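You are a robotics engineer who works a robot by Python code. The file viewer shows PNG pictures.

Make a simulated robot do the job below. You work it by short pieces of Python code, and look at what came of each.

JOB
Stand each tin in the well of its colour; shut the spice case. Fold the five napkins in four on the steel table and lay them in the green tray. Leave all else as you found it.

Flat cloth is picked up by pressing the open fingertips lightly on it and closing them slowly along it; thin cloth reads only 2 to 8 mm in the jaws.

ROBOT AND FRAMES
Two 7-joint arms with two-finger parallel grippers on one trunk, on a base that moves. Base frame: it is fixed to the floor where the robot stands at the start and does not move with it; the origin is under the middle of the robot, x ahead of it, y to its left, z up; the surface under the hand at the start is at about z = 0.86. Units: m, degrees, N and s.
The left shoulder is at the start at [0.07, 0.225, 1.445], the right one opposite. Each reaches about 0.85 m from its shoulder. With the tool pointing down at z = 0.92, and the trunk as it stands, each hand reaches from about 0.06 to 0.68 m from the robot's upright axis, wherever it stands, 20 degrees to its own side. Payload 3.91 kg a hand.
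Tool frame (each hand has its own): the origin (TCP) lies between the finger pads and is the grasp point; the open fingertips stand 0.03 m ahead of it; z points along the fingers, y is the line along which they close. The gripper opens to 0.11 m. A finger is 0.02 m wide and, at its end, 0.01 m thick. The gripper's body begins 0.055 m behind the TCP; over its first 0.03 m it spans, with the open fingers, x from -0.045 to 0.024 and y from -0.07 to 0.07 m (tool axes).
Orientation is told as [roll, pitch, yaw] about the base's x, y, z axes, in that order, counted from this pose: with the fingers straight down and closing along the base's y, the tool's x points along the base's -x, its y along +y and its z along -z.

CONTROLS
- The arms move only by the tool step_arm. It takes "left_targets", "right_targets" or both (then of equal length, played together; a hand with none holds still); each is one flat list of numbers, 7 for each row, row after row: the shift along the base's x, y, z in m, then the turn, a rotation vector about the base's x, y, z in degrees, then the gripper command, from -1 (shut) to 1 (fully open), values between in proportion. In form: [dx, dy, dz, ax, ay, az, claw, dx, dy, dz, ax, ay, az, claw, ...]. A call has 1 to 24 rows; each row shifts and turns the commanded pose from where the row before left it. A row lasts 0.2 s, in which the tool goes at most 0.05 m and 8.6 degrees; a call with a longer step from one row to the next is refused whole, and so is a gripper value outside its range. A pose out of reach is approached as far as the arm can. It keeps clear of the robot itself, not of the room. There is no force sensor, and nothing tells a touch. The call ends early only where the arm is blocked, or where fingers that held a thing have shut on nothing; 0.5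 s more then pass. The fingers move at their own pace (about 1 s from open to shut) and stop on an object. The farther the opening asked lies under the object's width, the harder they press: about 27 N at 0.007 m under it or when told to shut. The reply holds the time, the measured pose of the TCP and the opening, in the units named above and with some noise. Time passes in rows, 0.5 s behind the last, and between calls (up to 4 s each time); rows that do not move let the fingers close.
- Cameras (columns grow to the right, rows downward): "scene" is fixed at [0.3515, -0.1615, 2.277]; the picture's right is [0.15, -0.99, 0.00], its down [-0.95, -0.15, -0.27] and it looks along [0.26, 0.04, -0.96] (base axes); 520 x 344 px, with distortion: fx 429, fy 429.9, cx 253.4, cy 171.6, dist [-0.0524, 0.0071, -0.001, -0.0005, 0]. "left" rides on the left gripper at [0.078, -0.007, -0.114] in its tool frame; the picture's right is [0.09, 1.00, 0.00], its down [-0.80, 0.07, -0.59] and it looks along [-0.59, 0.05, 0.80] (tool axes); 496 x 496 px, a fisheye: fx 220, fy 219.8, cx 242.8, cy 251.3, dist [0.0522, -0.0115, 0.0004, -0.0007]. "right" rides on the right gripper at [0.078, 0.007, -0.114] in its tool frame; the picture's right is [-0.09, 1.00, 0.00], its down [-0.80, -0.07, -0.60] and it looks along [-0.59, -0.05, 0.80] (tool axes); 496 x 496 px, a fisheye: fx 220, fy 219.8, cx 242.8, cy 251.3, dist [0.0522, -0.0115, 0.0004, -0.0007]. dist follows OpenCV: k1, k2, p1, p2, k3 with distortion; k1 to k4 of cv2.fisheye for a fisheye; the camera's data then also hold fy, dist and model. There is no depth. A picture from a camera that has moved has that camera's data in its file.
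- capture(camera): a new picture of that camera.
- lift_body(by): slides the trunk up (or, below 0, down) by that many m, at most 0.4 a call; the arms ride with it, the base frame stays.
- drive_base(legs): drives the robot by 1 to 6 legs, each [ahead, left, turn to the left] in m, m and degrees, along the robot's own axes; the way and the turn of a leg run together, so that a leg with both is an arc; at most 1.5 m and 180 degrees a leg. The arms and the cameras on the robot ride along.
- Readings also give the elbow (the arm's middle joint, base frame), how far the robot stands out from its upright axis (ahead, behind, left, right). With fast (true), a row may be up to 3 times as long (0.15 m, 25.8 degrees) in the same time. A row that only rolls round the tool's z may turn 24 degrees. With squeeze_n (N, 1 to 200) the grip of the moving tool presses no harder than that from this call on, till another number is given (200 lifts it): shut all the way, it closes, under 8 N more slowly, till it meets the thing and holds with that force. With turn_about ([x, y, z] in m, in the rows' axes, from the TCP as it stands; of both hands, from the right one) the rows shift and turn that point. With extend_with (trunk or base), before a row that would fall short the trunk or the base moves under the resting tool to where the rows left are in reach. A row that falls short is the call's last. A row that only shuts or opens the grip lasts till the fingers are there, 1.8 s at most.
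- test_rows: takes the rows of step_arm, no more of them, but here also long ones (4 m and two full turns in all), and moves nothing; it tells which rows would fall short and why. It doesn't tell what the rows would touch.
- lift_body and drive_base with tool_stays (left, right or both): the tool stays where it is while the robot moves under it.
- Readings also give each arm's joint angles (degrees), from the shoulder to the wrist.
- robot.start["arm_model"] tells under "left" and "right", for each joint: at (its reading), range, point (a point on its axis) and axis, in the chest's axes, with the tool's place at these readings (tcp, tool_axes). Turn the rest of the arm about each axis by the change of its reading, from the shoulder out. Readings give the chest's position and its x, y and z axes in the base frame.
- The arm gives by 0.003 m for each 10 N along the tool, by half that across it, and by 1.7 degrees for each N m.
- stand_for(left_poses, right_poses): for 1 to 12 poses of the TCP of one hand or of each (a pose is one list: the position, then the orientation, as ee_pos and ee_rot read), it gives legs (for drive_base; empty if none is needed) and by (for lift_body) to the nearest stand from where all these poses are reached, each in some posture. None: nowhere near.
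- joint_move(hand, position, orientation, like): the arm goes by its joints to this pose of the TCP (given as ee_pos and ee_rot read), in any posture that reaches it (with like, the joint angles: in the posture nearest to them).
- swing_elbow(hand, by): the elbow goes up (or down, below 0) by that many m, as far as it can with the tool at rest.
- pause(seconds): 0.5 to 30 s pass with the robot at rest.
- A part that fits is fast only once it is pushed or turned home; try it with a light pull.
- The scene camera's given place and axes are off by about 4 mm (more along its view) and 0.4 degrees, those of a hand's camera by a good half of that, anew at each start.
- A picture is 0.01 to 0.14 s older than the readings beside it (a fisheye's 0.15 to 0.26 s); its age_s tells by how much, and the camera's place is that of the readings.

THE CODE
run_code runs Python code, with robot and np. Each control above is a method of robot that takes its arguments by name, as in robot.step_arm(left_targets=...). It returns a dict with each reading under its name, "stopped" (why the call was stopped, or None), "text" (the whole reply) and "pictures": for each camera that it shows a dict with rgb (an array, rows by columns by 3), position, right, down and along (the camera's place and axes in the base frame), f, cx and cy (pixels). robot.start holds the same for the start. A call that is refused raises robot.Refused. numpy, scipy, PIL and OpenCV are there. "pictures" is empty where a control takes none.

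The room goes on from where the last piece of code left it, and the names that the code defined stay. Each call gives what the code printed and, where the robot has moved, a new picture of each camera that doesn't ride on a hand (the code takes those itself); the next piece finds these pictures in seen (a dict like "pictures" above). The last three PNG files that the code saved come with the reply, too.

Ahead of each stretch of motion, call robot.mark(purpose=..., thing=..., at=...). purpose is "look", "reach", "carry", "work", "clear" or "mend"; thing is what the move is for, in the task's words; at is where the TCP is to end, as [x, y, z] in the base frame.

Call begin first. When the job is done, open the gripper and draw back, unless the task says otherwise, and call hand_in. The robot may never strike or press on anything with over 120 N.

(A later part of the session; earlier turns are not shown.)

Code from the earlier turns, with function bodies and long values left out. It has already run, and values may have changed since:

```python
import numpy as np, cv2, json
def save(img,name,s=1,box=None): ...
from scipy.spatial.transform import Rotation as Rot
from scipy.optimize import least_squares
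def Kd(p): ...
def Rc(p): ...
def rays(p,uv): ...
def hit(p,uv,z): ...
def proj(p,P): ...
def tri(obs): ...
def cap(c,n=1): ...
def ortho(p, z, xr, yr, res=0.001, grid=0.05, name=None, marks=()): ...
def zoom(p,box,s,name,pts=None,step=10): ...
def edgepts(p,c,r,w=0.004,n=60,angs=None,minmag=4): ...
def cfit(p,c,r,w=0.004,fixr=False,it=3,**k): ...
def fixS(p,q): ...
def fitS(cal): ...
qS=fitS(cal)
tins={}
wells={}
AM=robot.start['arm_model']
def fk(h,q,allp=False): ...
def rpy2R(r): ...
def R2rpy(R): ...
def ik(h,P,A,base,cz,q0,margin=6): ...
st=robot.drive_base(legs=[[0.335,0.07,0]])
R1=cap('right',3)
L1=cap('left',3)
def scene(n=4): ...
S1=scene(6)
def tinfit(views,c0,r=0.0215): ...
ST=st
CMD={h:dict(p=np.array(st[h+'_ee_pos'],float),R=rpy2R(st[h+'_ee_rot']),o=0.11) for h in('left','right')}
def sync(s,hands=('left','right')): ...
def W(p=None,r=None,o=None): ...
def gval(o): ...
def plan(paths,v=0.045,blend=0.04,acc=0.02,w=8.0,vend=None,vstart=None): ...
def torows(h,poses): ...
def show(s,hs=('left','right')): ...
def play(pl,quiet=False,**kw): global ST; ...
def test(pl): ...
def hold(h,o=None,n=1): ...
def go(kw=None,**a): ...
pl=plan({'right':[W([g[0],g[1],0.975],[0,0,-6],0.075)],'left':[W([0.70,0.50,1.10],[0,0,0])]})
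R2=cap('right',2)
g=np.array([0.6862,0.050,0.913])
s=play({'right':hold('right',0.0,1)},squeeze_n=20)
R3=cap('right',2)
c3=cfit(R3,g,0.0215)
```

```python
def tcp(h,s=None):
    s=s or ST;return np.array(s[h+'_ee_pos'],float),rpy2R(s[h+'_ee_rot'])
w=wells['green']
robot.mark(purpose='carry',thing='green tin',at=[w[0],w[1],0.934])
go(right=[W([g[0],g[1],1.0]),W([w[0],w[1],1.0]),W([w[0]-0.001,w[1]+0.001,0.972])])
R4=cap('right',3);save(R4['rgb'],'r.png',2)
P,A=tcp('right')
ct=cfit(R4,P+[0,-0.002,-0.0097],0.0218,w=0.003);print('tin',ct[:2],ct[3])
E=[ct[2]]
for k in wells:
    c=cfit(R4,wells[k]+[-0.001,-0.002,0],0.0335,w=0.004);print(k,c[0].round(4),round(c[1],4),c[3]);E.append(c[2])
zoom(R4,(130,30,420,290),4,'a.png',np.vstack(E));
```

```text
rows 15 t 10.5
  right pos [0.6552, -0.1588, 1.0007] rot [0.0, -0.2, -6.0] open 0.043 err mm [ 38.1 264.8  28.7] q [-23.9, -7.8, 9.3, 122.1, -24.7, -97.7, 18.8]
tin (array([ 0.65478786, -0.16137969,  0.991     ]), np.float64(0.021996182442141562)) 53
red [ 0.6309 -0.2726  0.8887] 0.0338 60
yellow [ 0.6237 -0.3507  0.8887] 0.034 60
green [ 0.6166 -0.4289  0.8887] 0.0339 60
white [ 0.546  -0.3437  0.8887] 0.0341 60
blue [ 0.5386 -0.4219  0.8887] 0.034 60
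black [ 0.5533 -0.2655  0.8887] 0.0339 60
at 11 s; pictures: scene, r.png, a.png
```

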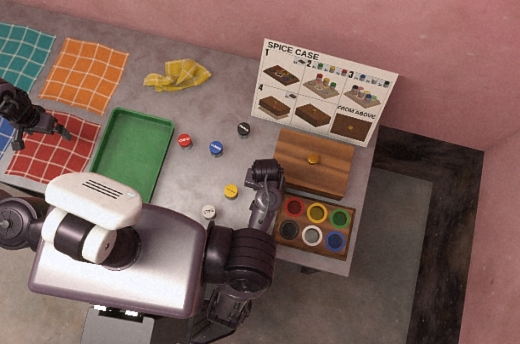

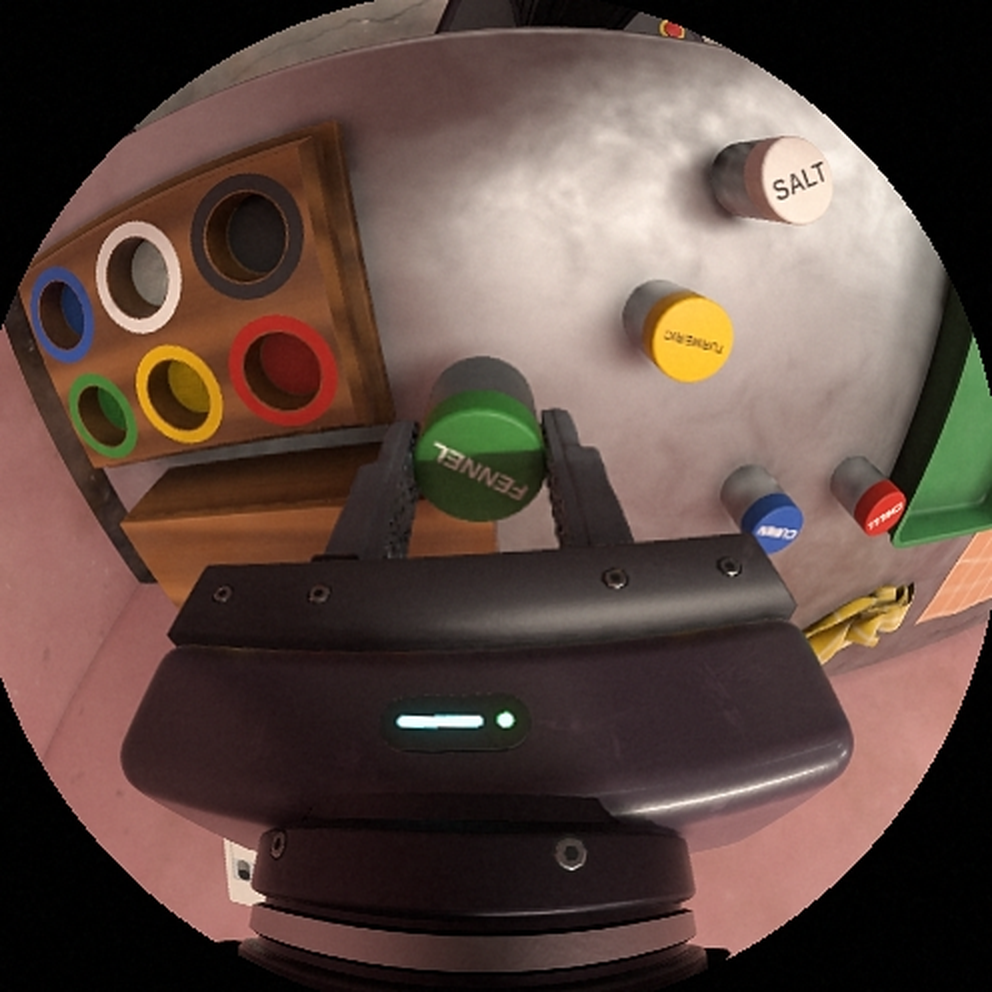

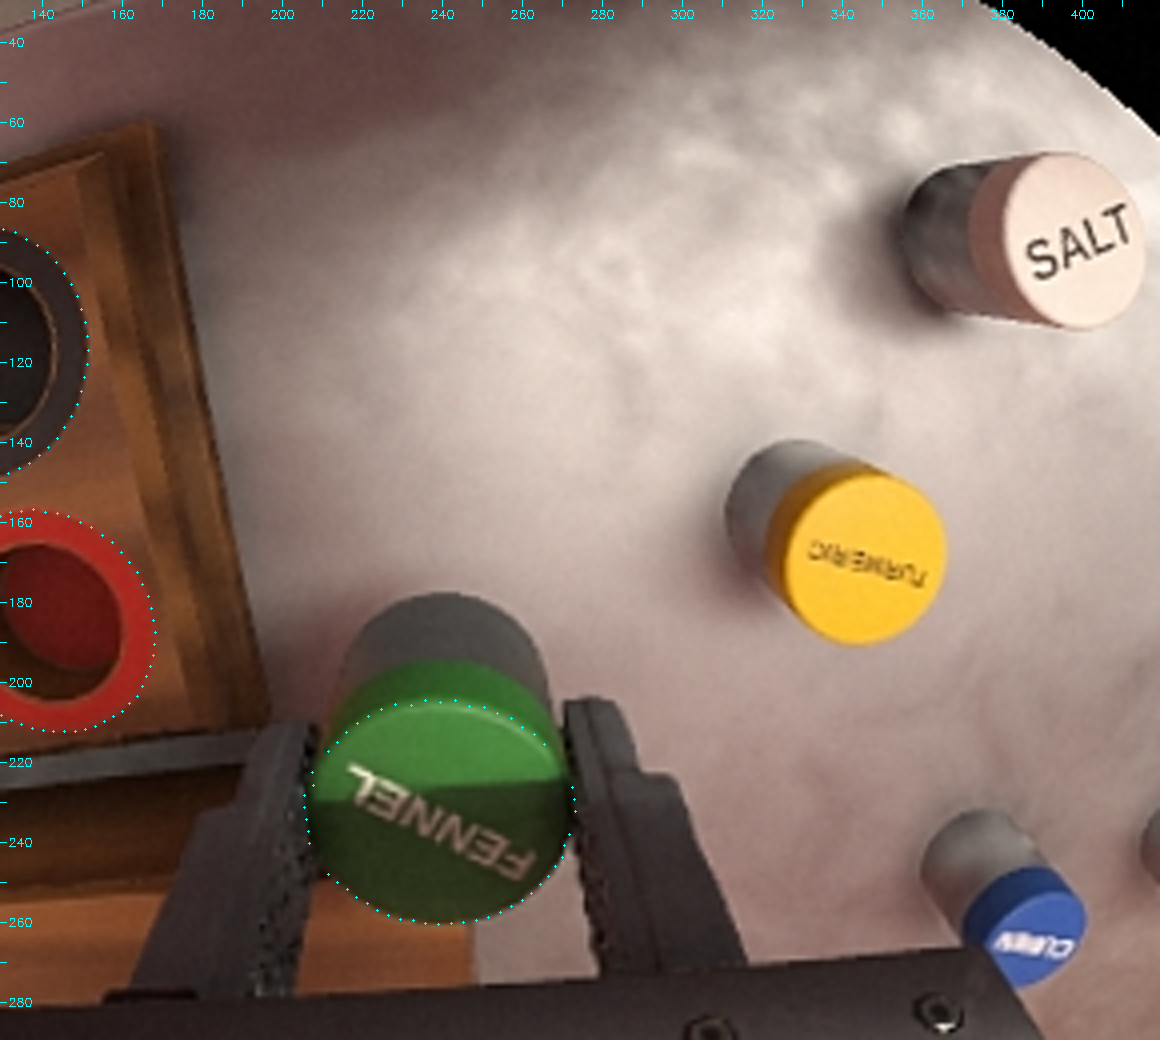

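```python
print(ST['text']);print(ST.keys())
sync(ST,['right']);CMD['right']['R']=rpy2R([0,0,-6])
pl=plan({'right':[W([w[0],w[1],1.0]),W([w[0]-0.001,w[1]+0.001,0.972])]})
r=test(pl);print(r)
```

```text
clock: 10.5
left_ee_pos: [0.6975, 0.499, 1.1016]
left_ee_rot: [-0.2, 0.1, 0.0]
left_opening: 0.11
left_joint angles: [102.1, 87.1, -117.7, 109.8, -75.1, -4.6, 111.9]
left_elbow: [0.437, 0.593, 1.443]
right_ee_pos: [0.6552, -0.1588, 1.0007]
right_ee_rot: [0.0, -0.2, -6.0]
right_opening: 0.043
right_joint angles: [-23.9, -7.8, 9.3, 122.1, -24.7, -97.7, 18.8]
right_elbow: [0.301, -0.118, 1.165]
right hand out of reach, approached as far as the arm can: row 8 (row 8: the arm would meet the robot's body; short by 0.037 m and 0.0 degrees)
right joints allow a turn about the tool's z of: [210.0, 0.0]
trunk travel left (down, up): [-0.94, 0.0]
robot x, y, heading: [0.3335, 0.0674, 0.1]
stands out: [0.42, 0.26, 0.59, 0.29]
chest position: [0.336, 0.0715, 1.4448]
chest axes: [[1.0, 0.0001, -0.0022], [-0.0001, 1.0, -0.0014], [0.0022, 0.0014, 1.0]]
dict_keys(['stopped', 'text', 'clock', 'left_ee_pos', 'left_ee_rot', 'left_opening', 'left_joint angles', 'left_elbow', 'right_ee_pos', 'right_ee_rot', 'right_opening', 'right_joint angles', 'right_elbow', 'right hand out of reach, approached as far as the arm can', "right joints allow a turn about the tool's z of", 'trunk travel left (down, up)', 'robot x, y, heading', 'stands out', 'chest position', 'chest axes', 'pictures'])
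test: right hand would fall short: row 1, 2, 3, 4, 5, 6, 7 (row 1: the arm would meet the robot's body; short by 0.017 m and 0.0 degrees; another posture of the arm reaches the last pose; with extend_with the robot looks for a place from which the rows are in reach)
{'stopped': None, 'text': "right hand would fall short: row 1, 2, 3, 4, 5, 6, 7 (row 1: the arm would meet the robot's body; short by 0.017 m and 0.0 degrees; another posture of the arm reaches the last pose; with extend_with the robot looks for a place from which the rows are in reach)", 'right hand would fall short': "row 1, 2, 3, 4, 5, 6, 7 (row 1: the arm would meet the robot's body; short by 0.017 m and 0.0 degrees; another posture of the arm reaches the last pose; with extend_with the robot looks for a place from which the rows are in reach)", 'pictures': {}}
at 11 s; pictures: scene
```

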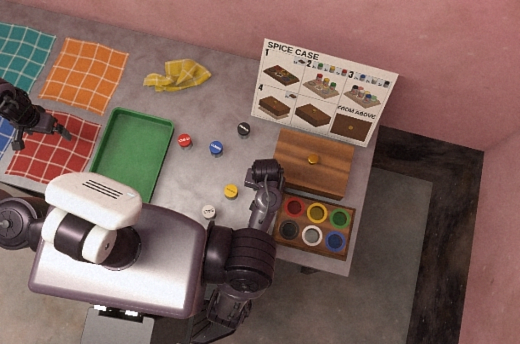

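```python
def chest(s=None):
    s=s or ST;return np.array(s['chest position'],float),np.array(s['chest axes'],float).T
def basech(x,y,hd,cz=1.445):
    Rb=Rot.from_euler('z',hd,degrees=True).as_matrix();return np.array([x,y,cz])+Rb@np.array([0.003,0,0]),Rb
def follow(h,q,poses,ch=None,Wt=None,sub=3):
    c,C=ch or chest();q=np.array(q,float);out=[];Wt=np.ones(7) if Wt is None else Wt
    for P,A,*_ in poses:
        Pc=C.T@(P-c);Ac=C.T@A
        for it in range(sub+4):
            p,a,pts,axs=fk(h,q,True)
            e=np.r_[Pc-p,Rot.from_matrix(Ac@a.T).as_rotvec()]/max(1,sub-it)
            J=np.vstack([np.cross(axs,p-pts).T,axs.T])*Wt
            q=q+np.degrees(Wt*(J.T@np.linalg.solve(J@J.T+1e-5*np.eye(6),e)))
        out.append(q.copy())
    return np.array(out)
def line(a,b,n=8,ra=None,rb=None):
    Ra=rpy2R(ra if ra is not None else [0,0,-6]);Rb=Ra if rb is None else rpy2R(rb);rv=Rot.from_matrix(Rb@Ra.T).as_rotvec()
    return [(np.array(a)+(np.array(b)-np.array(a))*t,Rot.from_rotvec(rv*t).as_matrix()@Ra) for t in np.linspace(0,1,n+1)[1:]]
print(follow('right',[-4.4,3.9,-33.1,93.8,-16.4,-87.4,55.8],line([0.686,0.05,0.9227],[0.686,0.05,1.0],3)+line([0.686,0.05,1.0],[0.6552,-0.1588,1.0007]))[-1].round(1),ST['right_joint angles'])
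print(follow('right',[17.6,-4.7,1.4,82.7,-26.7,-101.2,26.4],line([0.8701,-0.0999,1.0178],[0.6873,0.0515,0.9759],8,[0,0,0],[0,0,-6]))[-1].round(1),[-5.8,1.5,-31.0,102.1,-17.8,-96.2,54.8])
print(follow('left',[98.4,47.2,-114.9,103.9,-70.3,1.0,145.7],line([0.7982,0.2946,1.105],[0.698,0.499,1.1011],8,[0,0,0]))[-1].round(1),[101.8,86.9,-118.0,109.7,-74.5,-4.7,112.0])
def manifold(h,P,A,ch=None,n=60,seed=0):
    c,C=ch or chest();Pc=C.T@(np.array(P)-c);Ac=C.T@A;lo,hi=np.array(AM[h]['range']).T;rng=np.random.default_rng(seed);out=[]
    for i in range(n):
        q=lo+(hi-lo)*rng.uniform(.15,.85,7)
        for it in range(60):
            p,a,pts,axs=fk(h,q,True);e=np.r_[Pc-p,Rot.from_matrix(Ac@a.T).as_rotvec()*0.3]
            if np.linalg.norm(e)<2e-4: out.append(np.r_[q,C@pts[3]+c]);break
            J=np.vstack([np.cross(axs,p-pts).T,axs.T*0.3]);d=np.degrees(J.T@np.linalg.solve(J@J.T+2e-4*np.eye(6),e));d*=min(1,25/np.abs(d).max());q=np.clip(q+d,lo+3,hi-3)
    out=np.array(out);return out[np.argsort(out[:,9])] if len(out) else out
np.set_printoptions(suppress=True,linewidth=170,precision=4)
for P in([w[0],w[1],1.0],[0.556,-0.265,1.0],[0.571,0.004,1.0],[0.8,0.13,0.92]):
    print(P);print(manifold('right',P,rpy2R([0,0,-6]),n=40)[::2].round(2))
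```

```text
[-22.9  -7.3   8.8 121.1 -23.6 -98.1  18.4] [-23.9, -7.8, 9.3, 122.1, -24.7, -97.7, 18.8]
[ -5.2   0.3 -29.9 101.  -19.5 -96.8  55.1] [-5.8, 1.5, -31.0, 102.1, -17.8, -96.2, 54.8]
[ 105.4   85.8 -121.8  108.6  -74.1   -4.1  112. ] [101.8, 86.9, -118.0, 109.7, -74.5, -4.7, 112.0]
[np.float64(0.6180626000335853), np.float64(-0.4245545083615177), 1.0]
[[  -1.13   -6.21   55.89  105.97  -14.36 -100.6   -35.94    0.41   -0.14    1.15]
 [  -9.15    5.7    34.94  103.07   48.32 -103.22  -75.69    0.37   -0.2     1.15]
 [ -11.04   16.38   24.48   98.14   76.96 -109.86  -92.48    0.36   -0.25    1.16]
 [ -11.31   17.77   23.25   97.57   79.77 -110.97  -93.87    0.36   -0.25    1.16]
 [ -11.41   18.39   22.67   97.26   81.   -111.46  -94.5     0.36   -0.26    1.16]
 [ -33.91   60.02   22.78   97.79  -78.71  -26.27   86.62    0.34   -0.42    1.32]
 [ -41.16   68.51   21.2    99.4   -70.91  -19.31   90.75    0.35   -0.44    1.36]
 [ 109.93   97.33 -144.    101.86  -56.88   -9.04   99.04    0.38   -0.45    1.42]
 [ 104.48   96.48 -139.51  102.01  -55.86   -8.41   99.66    0.38   -0.45    1.43]
 [  89.9     7.06  126.73  102.3    53.94   -7.29  169.      0.7    -0.21    1.43]
 [  91.12    7.99  127.85  102.51   52.47   -6.46  168.13    0.7    -0.21    1.44]
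 [  91.5     8.28  128.19  102.6    52.01   -6.22  167.83    0.69   -0.21    1.44]
 [  29.2    94.24  -70.21  102.94  -49.26   -4.73  103.73    0.4    -0.46    1.45]
 [   8.24   95.23  -50.97  103.2   -47.29   -3.75  104.96    0.41   -0.45    1.46]]
[0.556, -0.265, 1.0]
[[ -34.93   -0.19    9.25  127.4    60.33  -95.92  -61.92    0.24   -0.16    1.19]
 [ -35.46   -6.04   13.54  128.55   46.35  -94.17  -54.78    0.24   -0.13    1.19]
 [ -35.02  -14.9    21.62  129.88   20.95  -92.47  -40.97    0.25   -0.08    1.2 ]
 [ -40.25   51.29   14.13  125.21  -81.    -41.81  109.1     0.3    -0.39    1.29]
 [ -47.06   72.75    8.28  127.16  -63.17  -32.75  116.61    0.35   -0.44    1.37]
 [  96.55   90.65 -144.    128.33  -49.59  -27.16  123.55    0.41   -0.45    1.43]
 [  96.55   90.65 -144.    128.33  -49.59  -27.16  123.55    0.41   -0.45    1.43]
 [  51.35   90.38  -99.07  128.36  -49.19  -27.05  123.74    0.41   -0.45    1.43]
 [  13.5    90.41  -61.36  128.36  -48.97  -26.96  123.84    0.41   -0.45    1.43]]
[0.571, 0.004, 1.0]
[[ -27.49    3.55  -21.48  122.49  -49.99  -98.76   76.39    0.28   -0.17    1.17]
 [ -27.41    4.56  -22.3   122.73  -47.37  -98.45   74.98    0.28   -0.17    1.17]
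 [  10.94   28.3   -80.89  118.89   81.   -105.45    7.01    0.46   -0.28    1.18]]
[0.8, 0.13, 0.92]
[[ 19.01 -13.53 -33.21  59.12   2.18 -82.38  39.41   0.51  -0.07   1.18]
 [ 20.03 -12.31 -32.96  58.89  -8.45 -82.24  49.3    0.52  -0.08   1.18]
 [ 37.43  -7.82 -46.35  44.6  -60.27 -65.01 106.5    0.59  -0.1    1.22]
 [ 44.21  -7.25 -58.63  41.09 -65.94 -52.97 118.64   0.61  -0.1    1.24]
 [ 50.61  -7.36 -72.82  39.61 -68.02 -39.47 128.83   0.63  -0.1    1.26]
 [ 59.39  -8.64 -94.67  40.76 -66.46 -19.37 142.59   0.65  -0.09   1.29]]
at 11 s; pictures: none, as the robot has not moved
```

```python
Mf=manifold('right',[w[0],w[1],0.975],rpy2R([0,0,-6]),n=150)
order=['green','yellow','red','blue','white','black']
def seqposes():
    pts=[wells['green']+[0,0,0.085]]
    for k in order[1:]:
        up=lambda a:np.array([a[0],a[1],0.99])
        pts+=[up(pts[-1]),up(tins[k]),tins[k]+[0,0,0.01],up(tins[k]),up(wells[k]),wells[k]+[0,0,0.045]]
    pts+=[up(pts[-1]),np.array([0.785,-0.31,0.99]),np.array([0.785,-0.31,0.96]),np.array([0.785,-0.31,1.04]),np.array([0.585,-0.345,1.04]),np.array([0.585,-0.345,0.97])]
    out=[]
    for a,b in zip(pts[:-1],pts[1:]): out+=line(a,b,4)
    return out
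SP=seqposes();c,C=chest()
for m in Mf[::4]:
    Q=follow('right',m[:7],SP);El=np.array([fk('right',q,True)[2][3] for q in Q])
    near=El[:,0]<0.08
    print(m[:7].round(0),'min',Q.min(0).round(0),'max',Q.max(0).round(0),'elbow y max near body',El[near,1].max().round(3) if near.any() else None)
print(fk('right',ST['right_joint angles'],True)[2][3])
```

```text
[ -5.  -4.  47. 102.  13. -96. -54.] min [ -44.  -20.  -48.   59.   13. -107.  -67.] max [ 21.  23.  57. 132.  25. -82.  36.] elbow y max near body -0.131
[ -1.  -6.  58. 102. -24. -97. -28.] min [ -43.  -27.  -35.   60.  -31. -108.  -40.] max [ 21.  18.  70. 131.  -9. -82.  66.] elbow y max near body -0.103
[  1.  -6.  61. 101. -32. -97. -23.] min [ -41.  -28.  -34.   59.  -42. -108.  -35.] max [ 22.  18.  74. 131. -16. -82.  75.] elbow y max near body -0.098
[  2.  -6.  63. 100. -41. -98. -17.] min [ -38.  -29.  -33.   58.  -54. -110.  -29.] max [ 23.  17.  77. 130. -23. -82.  86.] elbow y max near body -0.092
[  5.  -6.  67.  98. -54. -99.  -8.] min [ -33.  -32.  -34.   56.  -82. -113.  -21.] max [ 26.  17.  83. 127. -35. -79. 116.] elbow y max near body -0.083
[  12.   -4.   75.   94.  -76. -103.    8.] min [ -858.  -886. -1013.  -469.  -832. -1454.  -351.] max [ 55.  10. 112. 120. -60. -67. 158.] elbow y max near body -0.064
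[  14.   -4.   77.   93.  -81. -105.   10.] min [   -5.   -70.  -372.  -115.  -379. -1004.     6.] max [208. 558.  95. 113. -80. -89. 181.] elbow y max near body -0.038
[  14.   -4.   77.   93.  -81. -105.   10.] min [  -5.  -41.   17. -363. -301. -570.    6.] max [233. 202. 190. 113. -80. -89. 396.] elbow y max near body -0.038
[  14.   -4.   77.   93.  -81. -105.   10.] min [ -30. -244.   17. -114. -138. -187.  -94.] max [ 65.  98. 504. 113.  99.  75. 174.] elbow y max near body -0.038
[  -7.   13.   27.   93.   81. -105. -101.] min [ -31.  -26.  -74.   50.   53. -146. -122.] max [ 31.  70.  27. 125. 135. -70.   8.] elbow y max near body -0.224
[  -7.   13.   27.   93.   81. -105. -101.] min [ -31.  -26.  -74.   50.   53. -142. -122.] max [ 31.  65.  27. 125. 131. -70.   8.] elbow y max near body -0.224
[-27.  51.  22.  93. -81. -34.  79.] min [ -44.   -8.  -55.   43. -123.  -81.   64.] max [ 44.  52.  39. 125. -66. -34. 183.] elbow y max near body -0.28
[-27.  52.  22.  93. -81. -34.  80.] min [ -44.   -8.  -55.   43. -123.  -81.   65.] max [ 44.  53.  39. 125. -66. -33. 183.] elbow y max near body -0.283
[-30.  56.  20.  94. -77. -30.  82.] min [ -51.   -7.  -56.   42. -122.  -77.   70.] max [ 45.  57.  37. 126. -66. -29. 182.] elbow y max near body -0.3
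[-45.  81.  10.  98. -56. -11.  96.] min [ -64.   -7.  -61.   42. -117.  -71.   81.] max [ 47.  80.  37. 128. -53. -11. 181.] elbow y max near body -0.442
[ 89.  10. 132.  99.  49.  -7. 169.] min [ 79. -51. 127.  60.   7. -29. 159.] max [123.  13. 196. 131.  56.  28. 237.] elbow y max near body None
[ 89.  10. 132.  99.  49.  -7. 169.] min [ 79. -51. 127.  60.   7. -29. 159.] max [123.  13. 196. 131.  56.  28. 237.] elbow y max near body None
[ 102.   91. -144.   99.  -48.   -6.  102.] min [  12.  -13. -160.   45.  -96.  -54.   87.] max [116. 116. -51. 129. -34.   7. 180.] elbow y max near body -0.502
[  90.   91. -133.   99.  -48.   -6.  102.] min [  70.  -12. -169.   47.  -79.  -32.   92.] max [ 141.  116. -115.  131.  -25.   15.  193.] elbow y max near body -0.5
[ 56.  91. -99.  99. -47.  -6. 102.] min [  45.   -8. -106.   42.  -82.  -44.  100.] max [ 68. 103. -87. 129. -31.  -6. 184.] elbow y max near body -0.523
[ 47.  91. -90.  99. -47.  -6. 102.] min [ 33.  -8. -96.  42. -88. -48. 101.] max [ 64. 103. -74. 129. -31.  -6. 182.] elbow y max near body -0.523
[ 42.  91. -85.  99. -47.  -6. 102.] min [ 25.  -8. -90.  41. -91. -50. 101.] max [ 61. 103. -65. 129. -30.  -6. 181.] elbow y max near body -0.523
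[ 25.  91. -69.  99. -47.  -6. 103.] min [  -4.   -7.  -77.   41. -102.  -58.  101.] max [ 56. 105. -34. 129. -29.  -5. 179.] elbow y max near body -0.518
[ 12.  91. -56. 100. -47.  -6. 103.] min [ -42.   -7.  -70.   41. -110.  -65.   92.] max [ 52. 107.  30. 129. -25.  -4. 179.] elbow y max near body -0.447
[ -6.  91. -38. 100. -46.  -5. 103.] min [ -38.  -10.  -63.   41. -162.  -98.   41.] max [ 49. 109.  60. 128. -22.  -3. 180.] elbow y max near body -0.189
[101.  23. 143. 101.  32.   1. 157.] min [ 88. -31. 137.  60. -18. -25. 148.] max [116.  28. 206. 132.  38.  29. 218.] elbow y max near body None
[-0.0374 -0.1884 -0.2802]
at 11 s; pictures: none, as the robot has not moved
```

```python
def ikfix(h,P,A,q0,j,val,ch=None):
    c,C=ch or chest();Pc=C.T@(np.array(P)-c);Ac=C.T@A;q=np.array(q0,float);m=np.arange(7)!=j
    for vv in np.linspace(q[j],val,8):
        q[j]=vv
        for it in range(12):
            p,a,pts,axs=fk(h,q,True);e=np.r_[Pc-p,Rot.from_matrix(Ac@a.T).as_rotvec()*0.3]
            J=np.vstack([np.cross(axs,p-pts).T,axs.T*0.3])[:,m];d=np.degrees(J.T@np.linalg.solve(J@J.T+1e-5*np.eye(6),e));q[m]+=d*min(1,15/max(np.abs(d).max(),1e-9))
    return q,np.linalg.norm(e)
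for j5 in(25,35,42,50,58,66):
    q,e=ikfix('right',[w[0],w[1],0.975],rpy2R([0,0,-6]),[-5,-4,47,102,13,-96,-54],4,j5)
    Q=follow('right',q,SP);El=np.array([fk('right',x,True)[2][3] for x in Q]);near=El[:,0]<0.08;i=np.argmax(np.where(near,El[:,1],-9))
    print(q.round(0),'min',Q.min(0).round(0),'max',Q.max(0).round(0),'worst elbow',El[i].round(3),SP[i][0].round(2))
    print('     at wells',[(El[24*n-1,:2].round(2),El[24*n-5,:2].round(2)) for n in range(1,6)])
```

```text
[ -6.  -2.  44. 102.  25. -97. -62.] min [ -42.  -20.  -54.   57.   25. -109.  -78.] max [ 22.  25.  54. 131.  41. -81.  27.] worst elbow [-0.056 -0.132 -0.259] [ 0.56 -0.26  0.93]
     at wells [(array([ 0.02, -0.19]), array([ 0.  , -0.21])), (array([-0.02, -0.19]), array([-0.03, -0.22])), (array([ 0.04, -0.18]), array([ 0.01, -0.2 ])), (array([-0.01, -0.14]), array([-0.04, -0.17])), (array([-0.06, -0.13]), array([-0.09, -0.18]))]
[ -7.  -0.  41. 101.  35. -97. -69.] min [ -40.  -20.  -59.   56.   35. -111.  -88.] max [ 23.  26.  52. 130.  56. -80.  21.] worst elbow [-0.044 -0.133 -0.264] [ 0.56 -0.26  0.93]
     at wells [(array([ 0.02, -0.2 ]), array([ 0.  , -0.23])), (array([-0.01, -0.19]), array([-0.03, -0.24])), (array([ 0.04, -0.19]), array([ 0.  , -0.21])), (array([-0.  , -0.15]), array([-0.04, -0.19])), (array([-0.04, -0.13]), array([-0.09, -0.2 ]))]
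[ -7.   1.  39. 100.  42. -98. -74.] min [ -39.  -21.  -62.   54.   40. -114.  -96.] max [ 24.  27.  50. 129.  71. -79.  18.] worst elbow [-0.03  -0.132 -0.269] [ 0.56 -0.26  0.93]
     at wells [(array([ 0.03, -0.2 ]), array([ 0.  , -0.24])), (array([-0.01, -0.2 ]), array([-0.03, -0.26])), (array([ 0.04, -0.19]), array([-0.  , -0.23])), (array([ 0.01, -0.15]), array([-0.05, -0.21])), (array([-0.03, -0.13]), array([-0.08, -0.23]))]
[ -7.   3.  36.  99.  50. -99. -80.] min [ -36.  -23.  -66.   53.   44. -119. -107.] max [ 26.  29.  49. 128.  94. -77.  15.] worst elbow [ 0.006 -0.119 -0.274] [ 0.56 -0.26  0.93]
     at wells [(array([ 0.03, -0.2 ]), array([ 0.  , -0.25])), (array([ 0. , -0.2]), array([-0.02, -0.27])), (array([ 0.05, -0.2 ]), array([-0.01, -0.25])), (array([ 0.02, -0.16]), array([-0.05, -0.24])), (array([ 0.01, -0.12]), array([-0.07, -0.28]))]
[ -7.   5.  34.  98.  58. -99. -85.] min [ -34.  -23.  -68.   52.   47. -128. -129.] max [ 28.  42.  48. 127. 128. -75.  12.] worst elbow [ 0.052 -0.171 -0.295] [ 0.55 -0.34  0.93]
     at wells [(array([ 0.04, -0.21]), array([ 0.  , -0.27])), (array([ 0.01, -0.2 ]), array([-0.01, -0.3 ])), (array([ 0.06, -0.22]), array([-0.02, -0.28])), (array([ 0.05, -0.17]), array([-0.06, -0.28])), (array([-0.02, -0.33]), array([-0.05, -0.36]))]
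[  -7.    7.   32.   96.   66. -101.  -91.] min [ -31.  -25.  -70.   51.   49. -133. -137.] max [ 29.  51.  31. 126. 130. -74.  10.] worst elbow [ 0.031 -0.207 -0.298] [ 0.63 -0.27  0.93]
     at wells [(array([ 0.05, -0.21]), array([ 0.  , -0.29])), (array([ 0.03, -0.21]), array([-0.01, -0.32])), (array([ 0.02, -0.31]), array([-0.03, -0.33])), (array([-0.01, -0.29]), array([-0.06, -0.32])), (array([-0.02, -0.35]), array([-0.04, -0.38]))]
at 11 s; pictures: none, as the robot has not moved
```

```python
q0=np.array(ST['right_joint angles']);c,C=chest()
def jpath(h,qa,qb):
    c,C=chest();out=[]
    for t in np.linspace(0,1,9):
        p,a=fk(h,qa+(qb-qa)*t);out.append(np.r_[C@p+c,np.degrees(np.arccos(-(C@a)[2,2]))])
    return np.array(out)
for j1 in(35,50,65):
  for j2 in(65,80):
    q,e=ikfix('right',[w[0],w[1],1.02],rpy2R([0,0,-6]),[56,91,-99,99,-47,-6,102],0,j1)
    # settle j2 with j1 held
    def f(x):
        p,a=fk('right',x);return np.r_[(C@p+c-[w[0],w[1],1.02])*1000,Rot.from_matrix(C@a@rpy2R([0,0,-6]).T).as_rotvec()*300,(x[0]-j1)*.1,(x[1]-j2)*.1]
    q=least_squares(f,q).x;J=jpath('right',q0,q)
    Q=follow('right',q,SP)
    print(q.round(0),'zmin',J[:,2].min().round(3),'mid',J[4].round(2),'| min',Q.min(0).round(0),'max',Q.max(0).round(0))
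print(J.round(3))
```

```text
code16:6: RuntimeWarning: invalid value encountered in arccos
  p,a=fk(h,qa+(qb-qa)*t);out.append(np.r_[C@p+c,np.degrees(np.arccos(-(C@a)[2,2]))])
[ 36.  97. -74. 105. -52.  -4. 104.] zmin 0.989 mid [ 0.79 -0.09  1.03 33.73] | min [ 12.  -7. -82.  41. -96. -54. 101.] max [ 59. 103. -52. 129. -30.  -5. 180.]
[ 36.  97. -74. 105. -52.  -4. 104.] zmin 0.989 mid [ 0.79 -0.09  1.03 33.68] | min [ 11.  -7. -82.  41. -97. -54. 101.] max [ 58. 103. -51. 129. -30.  -5. 180.]
[ 50.  96. -87. 105. -54.  -5. 103.] zmin 0.998 mid [ 0.8  -0.06  1.05 35.31] | min [ 33.  -8. -96.  42. -88. -48. 101.] max [ 64. 103. -74. 129. -31.  -6. 182.]
[ 50.  96. -87. 105. -54.  -5. 103.] zmin 0.998 mid [ 0.8  -0.06  1.05 35.31] | min [ 33.  -8. -96.  42. -88. -48. 101.] max [ 64. 103. -74. 129. -31.  -6. 182.]
[  64.   96. -100.  105.  -55.   -6.  102.] zmin 1.002 mid [ 0.81 -0.04  1.06 36.65] | min [  52.   -9. -113.   43.  -79.  -41.   99.] max [ 74. 103. -95. 130. -32.  -6. 185.]
[  65.   96. -100.  105.  -55.   -6.  102.] zmin 1.002 mid [ 0.81 -0.04  1.06 36.68] | min [  52.   -9. -113.   43.  -79.  -41.   99.] max [ 74. 103. -96. 130. -32.  -6. 185.]
[[ 0.651 -0.159  1.002    nan]
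 [ 0.756 -0.108  1.051 20.275]
 [ 0.807 -0.052  1.086 33.645]
 [ 0.819 -0.024  1.088 38.999]
 [ 0.813 -0.043  1.062 36.676]
 [ 0.796 -0.116  1.028 28.946]
 [ 0.764 -0.226  1.009 18.939]
 [ 0.706 -0.341  1.01   9.149]
 [ 0.618 -0.425  1.02     nan]]
at 11 s; pictures: none, as the robot has not moved
```

```python
def play(pl,quiet=False,**kw):
    global ST
    N=len(next(iter(pl.values())));nch=int(np.ceil(N/24));sz=int(np.ceil(N/nch))
    for a in range(0,N,sz):
        args={h+'_targets':[float(x) for x in torows(h,pl[h][a:a+sz]).ravel()] for h in pl}
        s=robot.step_arm(**args,**kw);ST=s
        for h in pl:
            q=pl[h][a:a+sz][-1];CMD[h]=dict(p=np.array(q[0]),R=q[1],o=q[2])
        bad=[k for k in s if 'out of reach' in k or 'short' in k]
        if s['stopped'] or bad:
            print('STOPPED',s['stopped'],[(k,s[k]) for k in bad]);show(s,pl);sync(s,pl);raise RuntimeError('stopped')
    if not quiet: print('rows',N,'t',s['clock']);show(s,pl)
    return s
def ok(pl):
    N=len(next(iter(pl.values())));idx=np.unique(np.linspace(0,N-1,min(N,24)).round().astype(int))
    r=robot.test_rows(**{h+'_targets':[float(x) for x in torows(h,[pl[h][i] for i in idx]).ravel()] for h in pl})
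    if 'every row is in reach' not in r['text']: print('TEST:',r['text']);return False
    return True
def go(kw=None,quiet=False,**a):
    paths={h:a.pop(h) for h in('left','right') if h in a};pl=plan(paths,**a)
    if not ok(pl): raise RuntimeError('test failed')
    return play(pl,quiet,**(kw or {}))
robot.mark(purpose='carry',thing='green tin',at=[w[0],w[1],0.934])
go(right=[W([0.665,-0.158,1.07])])
s=robot.joint_move(hand='right',position=[0.62,-0.39,1.07],orientation=[0,0,-6],like=[60,92,-100,112,-62,-10,106]);ST=s;print(s['text'])
```

```text
TEST: right hand would fall short: row 1, 2, 3, 4 (row 1: the arm would meet the robot's body; short by 0.014 m and 0.0 degrees; another posture of the arm reaches the last pose; with extend_with the robot looks for a place from which the rows are in reach)
Traceback (most recent call last):
  File "code17", line 25, in <module>
    go(right=[W([0.665,-0.158,1.07])])
    ~~^^^^^^^^^^^^^^^^^^^^^^^^^^^^^^^^
  File "code17", line 22, in go
    if not ok(pl): raise RuntimeError('test failed')
                   ^^^^^^^^^^^^^^^^^^^^^^^^^^^^^^^^^
RuntimeError: test failed
at 11 s; pictures: scene
```

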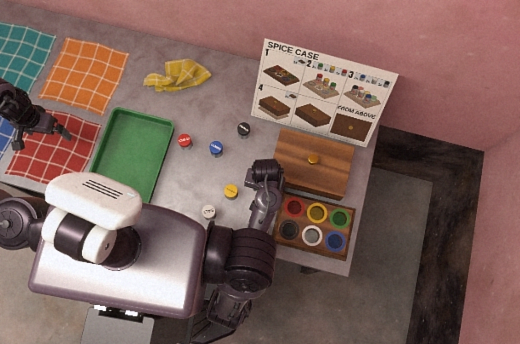

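```python
good=None
for d in([0.02,0.01],[0.01,0.03],[0.03,0.03],[0.04,0.05],[0.05,0.08]):
    pl=plan({'right':[W([0.655+d[0],-0.159+d[1],1.065])]})
    if ok(pl): good=d;break
print(good)
if good:
    play(pl)
    s=robot.joint_move(hand='right',position=[0.62,-0.39,1.06],orientation=[0,0,-6],like=[60,92,-100,112,-62,-10,106]);ST=s;print(s['text'])
```

```text
TEST: right hand would fall short: row 1, 2, 3, 4 (row 1: the arm would meet the robot's body; short by 0.014 m and 0.0 degrees; another posture of the arm reaches the last pose; with extend_with the robot looks for a place from which the rows are in reach)
TEST: right hand would fall short: row 1, 2, 3, 4 (row 1: the arm would meet the robot's body; short by 0.014 m and 0.0 degrees; another posture of the arm reaches the last pose; with extend_with the robot looks for a place from which the rows are in reach)
TEST: right hand would fall short: row 1, 2, 3, 4 (row 1: the arm would meet the robot's body; short by 0.015 m and 0.0 degrees; another posture of the arm reaches the last pose; with extend_with the robot looks for a place from which the rows are in reach)
TEST: right hand would fall short: row 1, 2, 3, 4 (row 1: the arm would meet the robot's body; short by 0.018 m and 0.0 degrees; another posture of the arm reaches the last pose; with extend_with the robot looks for a place from which the rows are in reach)
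TEST: right hand would fall short: row 1, 2, 3, 4, 5 (row 1: the arm would meet the robot's body; short by 0.015 m and 0.0 degrees; another posture of the arm reaches the last pose; with extend_with the robot looks for a place from which the rows are in reach)
None
at 11 s; pictures: scene
```

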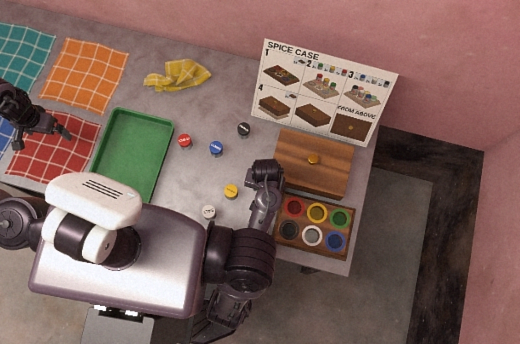

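```python
P0=CMD['right']['p']
for d in([0.03,0,0],[0,0.03,0],[0,0,0.02],[0,0,-0.02],[-0.02,0,0],[0,-0.02,0],[0.02,0.03,0.01],[0,0.04,0.015],[0.04,0,0.015],[0,0,0]):
    q=follow('right',ST['right_joint angles'],[(P0+d,CMD['right']['R'])])[-1]
    print(d,q.round(1),fk('right',q,True)[2][3].round(3),robot.test_rows(right_targets=[*d,0,0,0,-1])['text'][:110])
```

```text
[0.03, 0, 0] [-16.8  -6.8   8.9 116.4 -23.8 -99.7  19. ] [-0.002 -0.193 -0.291] right hand would fall short: row 1 (row 1: the arm would meet the robot's body; short by 0.03 m and 0.0 degree
[0, 0.03, 0] [-23.2  -4.8   2.7 120.9 -24.  -98.2  25.4] [-0.034 -0.201 -0.283] every row is in reach
[0, 0, 0.02] [ -22.2   -9.2    9.6  124.   -24.5 -101.6   17.6] [-0.029 -0.181 -0.282] right hand would fall short: row 1 (row 1: the arm would meet the robot's body; short by 0.02 m and 0.0 degree
[0, 0, -0.02] [-23.1  -5.9   8.5 118.  -24.5 -94.8  20.3] [-0.034 -0.198 -0.283] every row is in reach
[-0.02, 0, 0] [-26.9  -8.1   9.3 124.  -25.  -96.8  18.9] [-0.052 -0.187 -0.274] every row is in reach
[0, -0.02, 0] [-21.9  -9.4  13.4 120.9 -24.8 -98.3  14.6] [-0.027 -0.182 -0.283] right hand would fall short: row 1 (row 1: the arm would meet the robot's body; short by 0.02 m and 0.0 degree
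[0.02, 0.03, 0.01] [ -19.    -5.7    3.1  119.3  -23.6 -101.    24.4] [-0.013 -0.197 -0.289] every row is in reach
[0, 0.04, 0.015] [ -22.9   -5.2    1.   122.9  -23.9 -100.9   26.6] [-0.033 -0.199 -0.283] every row is in reach
[0.04, 0, 0.015] [ -14.3   -7.6    9.1  116.9  -23.5 -102.6   18.3] [ 0.011 -0.189 -0.293] right hand would fall short: row 1 (row 1: the arm would meet the robot's body; short by 0.043 m and 0.0 degre
[0, 0, 0] [-22.8  -7.6   9.1 121.1 -24.5 -98.2  18.9] [-0.032 -0.189 -0.282] every row is in reach
at 11 s; pictures: scene
```

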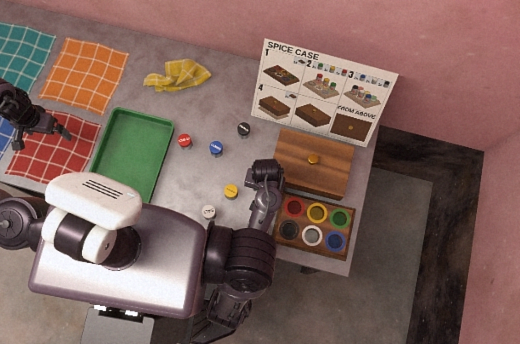

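```python
good=None
for d in([-0.01,0.06],[-0.01,0.085],[0,0.11]):
    pl=plan({'right':[W([0.655+d[0],-0.159+d[1],1.05])]})
    if ok(pl): good=d;break
print(good)
if good:
    play(pl)
    s=robot.joint_move(hand='right',position=[0.62,-0.39,1.06],orientation=[0,0,-6],like=[60,92,-100,112,-62,-10,106]);ST=s;print(s['text'])
```

```text
TEST: right hand would fall short: row 1, 2, 3, 4 (row 1: the arm would meet the robot's body; short by 0.014 m and 0.0 degrees; another posture of the arm reaches the last pose; with extend_with the robot looks for a place from which the rows are in reach)
[-0.01, 0.085]
rows 5 t 11.8
  right pos [0.6449, -0.074, 1.0504] rot [-0.1, -0.2, -6.1] open 0.043 err mm [-0.1  0.   0.4] q [-24.0, -5.1, -7.0, 128.6, -27.1, -106.6, 36.5]
Traceback (most recent call last):
  File "code20", line 9, in <module>
    s=robot.joint_move(hand='right',position=[0.62,-0.39,1.06],orientation=[0,0,-6],like=[60,92,-100,112,-62,-10,106]);ST=s;print(s['text'])
Refused: it found no way there; nothing moved
at 12 s; pictures: scene
```

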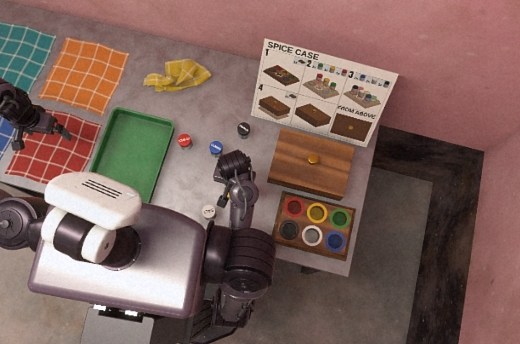

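```python
q0=np.array(ST['right_joint angles']);P0=tcp('right')[0]
def jeval(h,qa,qb):
    c,C=chest();ps=[];tl=[];el=[]
    for t in np.linspace(0,1,15):
        p,a,pts,_=fk(h,qa+(qb-qa)*t,True);ps.append(C@p+c);tl.append(np.degrees(np.arccos(np.clip(-(C@a)[2,2],-1,1))));el.append(pts[3])
    ps=np.array(ps);d=ps[-1]-ps[0];t=np.clip((ps-ps[0])@d/(d@d+1e-9),0,1);dev=np.linalg.norm(ps-ps[0]-t[:,None]*d,axis=1).max()
    return dev,max(tl),ps[:,2].min(),ps[:,0].max(),np.array(el)[:,1].max()
res=[]
for P in([0.62,-0.41,1.04],[0.63,-0.27,1.05],[0.65,-0.15,1.05]):
    for m in manifold('right',P,rpy2R([0,0,-6]),n=90):
        if m[9]>1.25 and m[6]<150:
            res.append([*P,*m[:7],*jeval('right',q0,m[:7])])
res=np.array(res)
for P in(-0.41,-0.27,-0.15):
    r=res[res[:,1]==P];r=r[np.argsort(r[:,3])];print(r[::max(1,len(r)//10)].round(2))
```

```text
[[   0.62   -0.41    1.04  -62.82   76.33   40.07  107.45  -69.43  -12.73  100.21    0.09   16.09    0.96    0.64   -0.2 ]
 [   0.62   -0.41    1.04  -50.85  144.    -32.74  113.04    6.18    7.95  140.07    0.1    22.86    0.95    0.64   -0.2 ]
 [   0.62   -0.41    1.04  -44.8    68.28   30.46  105.88  -78.47  -19.05   96.5     0.08   15.04    0.96    0.64   -0.2 ]
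 [   0.62   -0.41    1.04  -41.36   65.87   29.51  105.41  -81.    -20.98   95.57    0.08   14.97    0.96    0.65   -0.2 ]
 [   0.62   -0.41    1.04  -41.35   65.87   29.51  105.41  -81.    -20.98   95.57    0.08   14.97    0.96    0.65   -0.2 ]
 [   0.62   -0.41    1.04    2.11  102.43  -43.11  110.43  -47.64   -1.17  110.85    0.09   25.59    0.98    0.71   -0.2 ]
 [   0.62   -0.41    1.04   15.25  100.11  -53.43  110.01  -51.18   -2.69  109.02    0.1    27.53    0.98    0.73   -0.2 ]
 [   0.62   -0.41    1.04   43.87   98.02  -78.03  109.39  -56.14   -5.04  106.52    0.12   31.69    1.      0.75   -0.2 ]
 [   0.62   -0.41    1.04   50.61   97.88  -84.    109.29  -57.08   -5.52  106.05    0.13   32.59    1.      0.75   -0.2 ]
 [   0.62   -0.41    1.04   58.55   97.83  -91.04  109.13  -58.15   -6.07  105.53    0.14   33.7     1.01    0.76   -0.2 ]
 [   0.62   -0.41    1.04   72.1    98.07 -103.03  108.87  -60.01   -7.06  104.62    0.15   35.61    1.02    0.76   -0.2 ]
 [   0.62   -0.41    1.04   99.52  100.14 -126.49  108.2   -64.63   -9.7   102.42    0.18   39.06    1.04    0.78   -0.2 ]
 [   0.62   -0.41    1.04  122.18   27.46  143.3   112.75   18.1     6.82  146.62    0.57  101.46    1.04    0.85   -0.2 ]]
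[[   0.63   -0.27    1.05  -63.     98.42   30.33  125.13  -60.14  -14.83  133.53    0.05   23.1     1.      0.64   -0.2 ]
 [   0.63   -0.27    1.05  -49.94  105.5    13.29  125.79  -52.97  -12.17  136.27    0.05   24.26    1.01    0.66   -0.2 ]
 [   0.63   -0.27    1.05  -10.12   73.93  -10.52  122.76  -81.    -24.47  126.89    0.07   25.09    1.03    0.71   -0.2 ]
 [   0.63   -0.27    1.05  -10.11   73.94  -10.53  122.76  -81.    -24.47  126.89    0.07   25.09    1.03    0.71   -0.2 ]
 [   0.63   -0.27    1.05   -4.54   78.68  -18.87  123.34  -76.39  -22.11  128.13    0.08   26.75    1.03    0.71   -0.2 ]
 [   0.63   -0.27    1.05   31.28   84.95  -58.92  124.18  -69.08  -18.62  130.41    0.12   34.2     1.04    0.74   -0.2 ]
 [   0.63   -0.27    1.05   48.15   85.5   -76.58  124.34  -67.69  -17.98  130.89    0.15   37.19    1.04    0.75   -0.2 ]
 [   0.63   -0.27    1.05   61.37   85.6   -90.35  124.44  -66.71  -17.55  131.21    0.17   39.26    1.04    0.75   -0.2 ]
 [   0.63   -0.27    1.05   82.87   85.22 -112.78  124.63  -65.07  -16.83  131.79    0.2    42.1     1.05    0.75   -0.2 ]
 [   0.63   -0.27    1.05   94.49   84.62 -125.03  124.75  -63.95  -16.35  132.18    0.22   43.73    1.05    0.75   -0.2 ]]
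[]
at 12 s; pictures: none, as the robot has not moved
```

```python
cands=[([0.62,-0.41,1.05],[44,98,-78,110,-57,-5,107]),([0.63,-0.30,1.05],[48,86,-77,122,-67,-16,127]),([0.63,-0.30,1.05],[30,86,-59,122,-68,-16,126]),([0.62,-0.41,1.06],[15,100,-53,111,-52,-3,110]),([0.63,-0.30,1.05],[-5,82,-22,121,-73,-19,124]),([0.63,-0.27,1.05],[-30,90,0,125,-65,-17,132])]
for P,like in cands:
    try:
        s=robot.joint_move(hand='right',position=P,orientation=[0,0,-6],like=like);ST=s;print(P,like,s['text']);break
    except robot.Refused as e: print(P,like,e)
```

```text
[0.62, -0.41, 1.05] [44, 98, -78, 110, -57, -5, 107] it found no way there; nothing moved
[0.63, -0.3, 1.05] [48, 86, -77, 122, -67, -16, 127] it found no way there; nothing moved
[0.63, -0.3, 1.05] [30, 86, -59, 122, -68, -16, 126] it found no way there; nothing moved
[0.62, -0.41, 1.06] [15, 100, -53, 111, -52, -3, 110] it found no way there; nothing moved
[0.63, -0.3, 1.05] [-5, 82, -22, 121, -73, -19, 124] it found no way there; nothing moved
[0.63, -0.27, 1.05] [-30, 90, 0, 125, -65, -17, 132] it found no way there; nothing moved
at 12 s; pictures: scene
```

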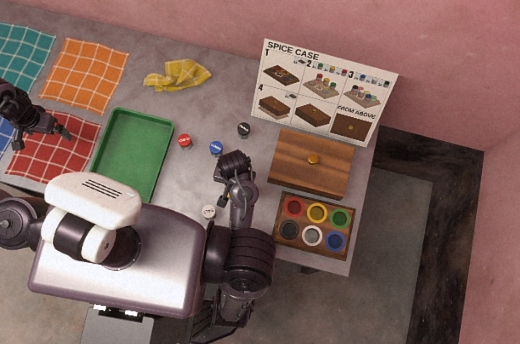

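```python
import itertools,time
def fkfast(h,q):
    m=AMn[h];R=np.eye(3);t=np.zeros(3);pts=np.empty((7,3));axs=np.empty((7,3))
    for i in range(7):
        p=R@m['point'][i]+t;a=R@m['axis'][i];pts[i]=p;axs[i]=a
        th=np.radians(q[i]-m['at'][i]);K=np.array([[0,-a[2],a[1]],[a[2],0,-a[0]],[-a[1],a[0],0]]);Ri=I3+np.sin(th)*K+(1-np.cos(th))*K@K
        R=Ri@R;t=Ri@(t-p)+p
    return R@m['tcp']+t,R@m['ta'],pts,axs
I3=np.eye(3)
AMn={h:dict(point=np.array(AM[h]['point']),axis=np.array(AM[h]['axis'])/np.linalg.norm(AM[h]['axis'],axis=1)[:,None],at=np.array(AM[h]['at']),tcp=np.array(AM[h]['tcp']),ta=np.array(AM[h]['tool_axes']).T) for h in AM}
def fk(h,q,allp=False):
    r=fkfast(h,q);return r if allp else r[:2]
def keyposes():
    up=lambda a:np.array([a[0],a[1],0.985])
    pts=[np.array([0.645,-0.074,1.05]),up(wells['green']),wells['green']+[0,0,0.045]]
    for k in order[1:]: pts+=[up(pts[-1]),up(tins[k]),tins[k]+[0,0,0.01],up(tins[k]),up(wells[k]),wells[k]+[0,0,0.045]]
    pts+=[up(pts[-1]),np.array([0.785,-0.31,0.96]),np.array([0.785,-0.31,1.04]),np.array([0.585,-0.345,1.04]),np.array([0.585,-0.345,0.97])]
    out=[]
    for a,b in zip(pts[:-1],pts[1:]): out+=line(a,b,3 if np.linalg.norm(a-b)>0.15 else 1)
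    return out
KP=keyposes();t0=time.time();res=[]
for x,y,hd in itertools.product((0.27,0.31,0.35,0.39),(-0.08,-0.02,0.04,0.10),(0,-15,-30)):
    ch=basech(x,y,hd)
    qs=follow('right',q0,[(np.array([0.645,-0.074,1.05]),rpy2R([0,0,-6]))],ch,sub=6)[0]
    Q=follow('right',qs,KP,ch,sub=2);El=np.array([fk('right',q,True)[2][3] for q in Q]);rad=np.hypot(El[:,0],El[:,1])
    res.append([x,y,hd,rad.min(),Q[:,1].min(),Q[:,3].min(),Q[:,3].max(),Q[:,4].min(),Q[:,4].max(),Q[:,5].min()])
print(time.time()-t0);res=np.array(res);print(res[np.argsort(-res[:,3])].round(3)[:30])
```

```text
3.740558385848999
[[    0.27      0.1     -15.        0.201   -33.506   -96.172   114.678   -35.535     5.547  -106.295]
 [    0.31     -0.02    -15.        0.188   -50.748    -7.589   122.151   -37.219   383.279  -114.83 ]
 [    0.31      0.04    -15.        0.186   -36.863     7.39    121.163   -35.768    19.572  -107.274]
 [    0.35      0.04    -30.        0.184   -44.846  -102.365   116.847   -41.525    -0.592  -106.839]
 [    0.39     -0.08    -15.        0.168   -47.748    14.967   136.306   -80.116    -1.47   -119.525]
 [    0.35      0.1     -30.        0.165   -38.64     18.162   114.082   -62.603    17.04   -107.091]
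 [    0.31     -0.08      0.        0.16    -67.955  -117.552   122.533   -48.86      6.744  -104.62 ]
 [    0.31      0.1     -15.        0.155   -25.425    22.761   118.905   -58.381   -10.247  -112.113]
 [    0.39      0.1     -30.        0.153   -27.536    35.328   121.016   -63.511   -15.104  -113.014]
 [    0.27      0.04    -15.        0.148   -43.768   -59.888  2142.867 -1385.906  2071.254  -396.653]
 [    0.35     -0.08    -15.        0.148   -58.716   -42.696   130.866   -52.334     4.952  -106.839]
 [    0.27      0.1       0.        0.144   -18.762    39.061   122.41    -41.048    -8.001  -109.228]
 [    0.35      0.1     -15.        0.143   -19.445    46.504   124.574   -48.581   -12.237  -110.103]
 [    0.27      0.04      0.        0.141   -22.14     26.775   122.361   -47.304    -7.282  -109.87 ]
 [    0.35     -0.08      0.        0.139   -55.906  -123.643   128.24    -39.704    11.649  -102.649]
 [    0.35     -0.02    -30.        0.134   -44.154 -3344.289   108.403   -43.205   736.105 -1474.243]
 [    0.31      0.04    -30.        0.133   -68.958   -96.683   101.404   -41.792    15.287  -106.538]
 [    0.39      0.1     -15.        0.129   -22.101    60.968   129.491   -45.098   -13.151  -109.245]
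 [    0.35      0.04    -15.        0.128   -28.917    33.699   124.638   -55.083   -11.209  -110.896]
 [    0.27     -0.02    -15.        0.126   -54.989 -2633.977   203.852  -483.607  1566.447  -267.997]
 [    0.39      0.04    -30.        0.122   -40.357    22.26    120.383   -83.11    -12.189  -117.695]
 [    0.31      0.1       0.        0.119   -23.701    55.867   127.567   -36.566    -8.502  -108.569]
 [    0.31      0.04      0.        0.117   -24.261    45.842   127.556   -40.936    -8.849  -108.717]
 [    0.39      0.04    -15.        0.108   -26.381    49.368   129.655   -49.014   -12.994  -109.787]
 [    0.27     -0.02      0.        0.099   -48.059     5.749   118.543   -30.923   116.269  -107.727]
 [    0.31     -0.02      0.        0.099   -28.444    21.239   129.317   -49.518    -7.348  -109.795]
 [    0.39     -0.02    -15.        0.094   -35.09     27.938   132.103   -55.642   -11.102  -110.622]
 [    0.35      0.1       0.        0.093   -29.564    68.254   131.967   -33.851    -8.349  -108.035]
 [    0.35      0.04      0.        0.09    -30.045    57.921   131.944   -39.172    -9.267  -108.382]
 [    0.39     -0.08    -30.        0.085   -87.93   -842.475   115.004  -271.67     16.819 -1534.169]]
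at 12 s; pictures: none, as the robot has not moved
```

```python
def trace(h,q,sign,n=60,step=5):
    q=np.array(q,float);P,A=fk(h,q);out=[];prev=None
    for i in range(n):
        p,a,pts,axs=fk(h,q,True);J=np.vstack([np.cross(axs,p-pts).T,axs.T]);nv=np.linalg.svd(J)[2][-1]
        if prev is None: nv=nv*np.sign(nv[4])*sign
        elif nv@prev<0: nv=-nv
        prev=nv;out.append(np.r_[q,pts[3]]);q=q+nv*step
        for it in range(3):
            p,a,pts,axs=fk(h,q,True);e=np.r_[P-p,Rot.from_matrix(A@a.T).as_rotvec()];J=np.vstack([np.cross(axs,p-pts).T,axs.T]);q=q+np.degrees(np.linalg.pinv(J)@e)
    return np.array(out)
print(trace('right',q0,1,80)[::5].round(2));print(trace('right',q0,-1,80)[::5].round(2))
```

```text
[[ -24.     -5.1    -7.    128.6   -27.1  -106.6    36.5    -0.04   -0.2    -0.28]
 [ -23.      4.2   -14.41  129.14   -7.02 -105.64   27.69   -0.03   -0.24   -0.28]
 [ -19.97   12.8   -22.26  129.04   13.   -105.81   18.83   -0.02   -0.28   -0.28]
 [ -14.76   20.66  -30.99  128.33   32.6  -107.09   10.3     0.01   -0.32   -0.28]
 [  -7.23   27.66  -41.01  127.09   51.32 -109.56    2.6     0.05   -0.35   -0.27]
 [   2.67   33.6   -52.71  125.46   68.56 -113.27   -3.65    0.09   -0.38   -0.26]
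 [  14.7    38.05  -66.24  123.68   83.76 -118.08   -7.9     0.14   -0.4    -0.24]
 [  28.21   40.48  -81.27  121.93   96.82 -123.6   -10.04    0.18   -0.41   -0.21]
 [  42.38   40.45  -97.15  120.27  108.33 -129.56  -10.34    0.23   -0.41   -0.18]
 [  56.34   37.62 -113.24  118.67  119.16 -135.91   -8.98    0.27   -0.39   -0.14]
 [  69.17   31.6  -128.86  117.08  130.15 -142.63   -5.89    0.31   -0.37   -0.1 ]
 [  79.88   22.21 -143.33  115.54  141.81 -149.39   -0.79    0.34   -0.33   -0.06]
 [  87.71    9.94 -156.25  114.19  154.26 -155.35    6.38    0.36   -0.27   -0.03]
 [  92.49   -4.17 -167.91  113.26  167.26 -159.41   15.24    0.36   -0.2    -0.01]
 [  94.27  -19.05 -179.16  112.95  180.49 -160.76   24.98    0.35   -0.13    0.  ]
 [  92.71  -33.66 -191.23  113.31  193.44 -159.23   34.48    0.32   -0.06   -0.01]]
[[ -24.     -5.1    -7.    128.6   -27.1  -106.6    36.5    -0.04   -0.2    -0.28]
 [ -23.14  -15.13    0.46  127.44  -46.9  -108.83   44.8    -0.03   -0.15   -0.27]
 [ -20.45  -25.97    8.67  125.75  -65.96 -112.59   51.94   -0.01   -0.1    -0.26]
 [ -15.56  -37.44   18.65  123.73  -83.53 -117.97   57.01    0.02   -0.05   -0.24]
 [  -7.61  -48.34   31.52  121.72  -98.44 -124.35   59.35    0.05   -0.01   -0.21]
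 [   3.84  -56.64   47.37  120.07 -109.83 -130.36   59.42    0.09    0.02   -0.18]
 [  17.74  -61.57   64.94  118.84 -118.18 -135.27   58.35    0.12    0.03   -0.15]
 [  32.75  -63.73   83.13  117.87 -124.8  -139.31   56.79    0.15    0.03   -0.12]
 [  48.01  -63.65  101.49  117.01 -130.82 -142.98   54.83    0.17    0.03   -0.1 ]
 [  62.87  -61.28  119.82  116.16 -137.15 -146.73   52.23    0.2     0.03   -0.08]
 [  76.34  -55.93  137.75  115.21 -144.77 -150.91   48.44    0.23    0.01   -0.06]
 [  86.76  -46.69  154.36  114.18 -154.53 -155.42   42.66    0.27   -0.01   -0.03]
 [  92.65  -33.89  168.57  113.32 -166.36 -159.18   34.63    0.32   -0.06   -0.01]
 [  94.27  -19.29  180.66  112.95 -179.3  -160.76   25.13    0.35   -0.13    0.  ]
 [  92.54   -4.4   191.91  113.25 -192.52 -159.45   15.39    0.36   -0.2    -0.  ]
 [  87.81    9.73  203.55  114.17 -205.54 -155.43    6.51    0.36   -0.27   -0.03]]
at 12 s; pictures: none, as the robot has not moved
```

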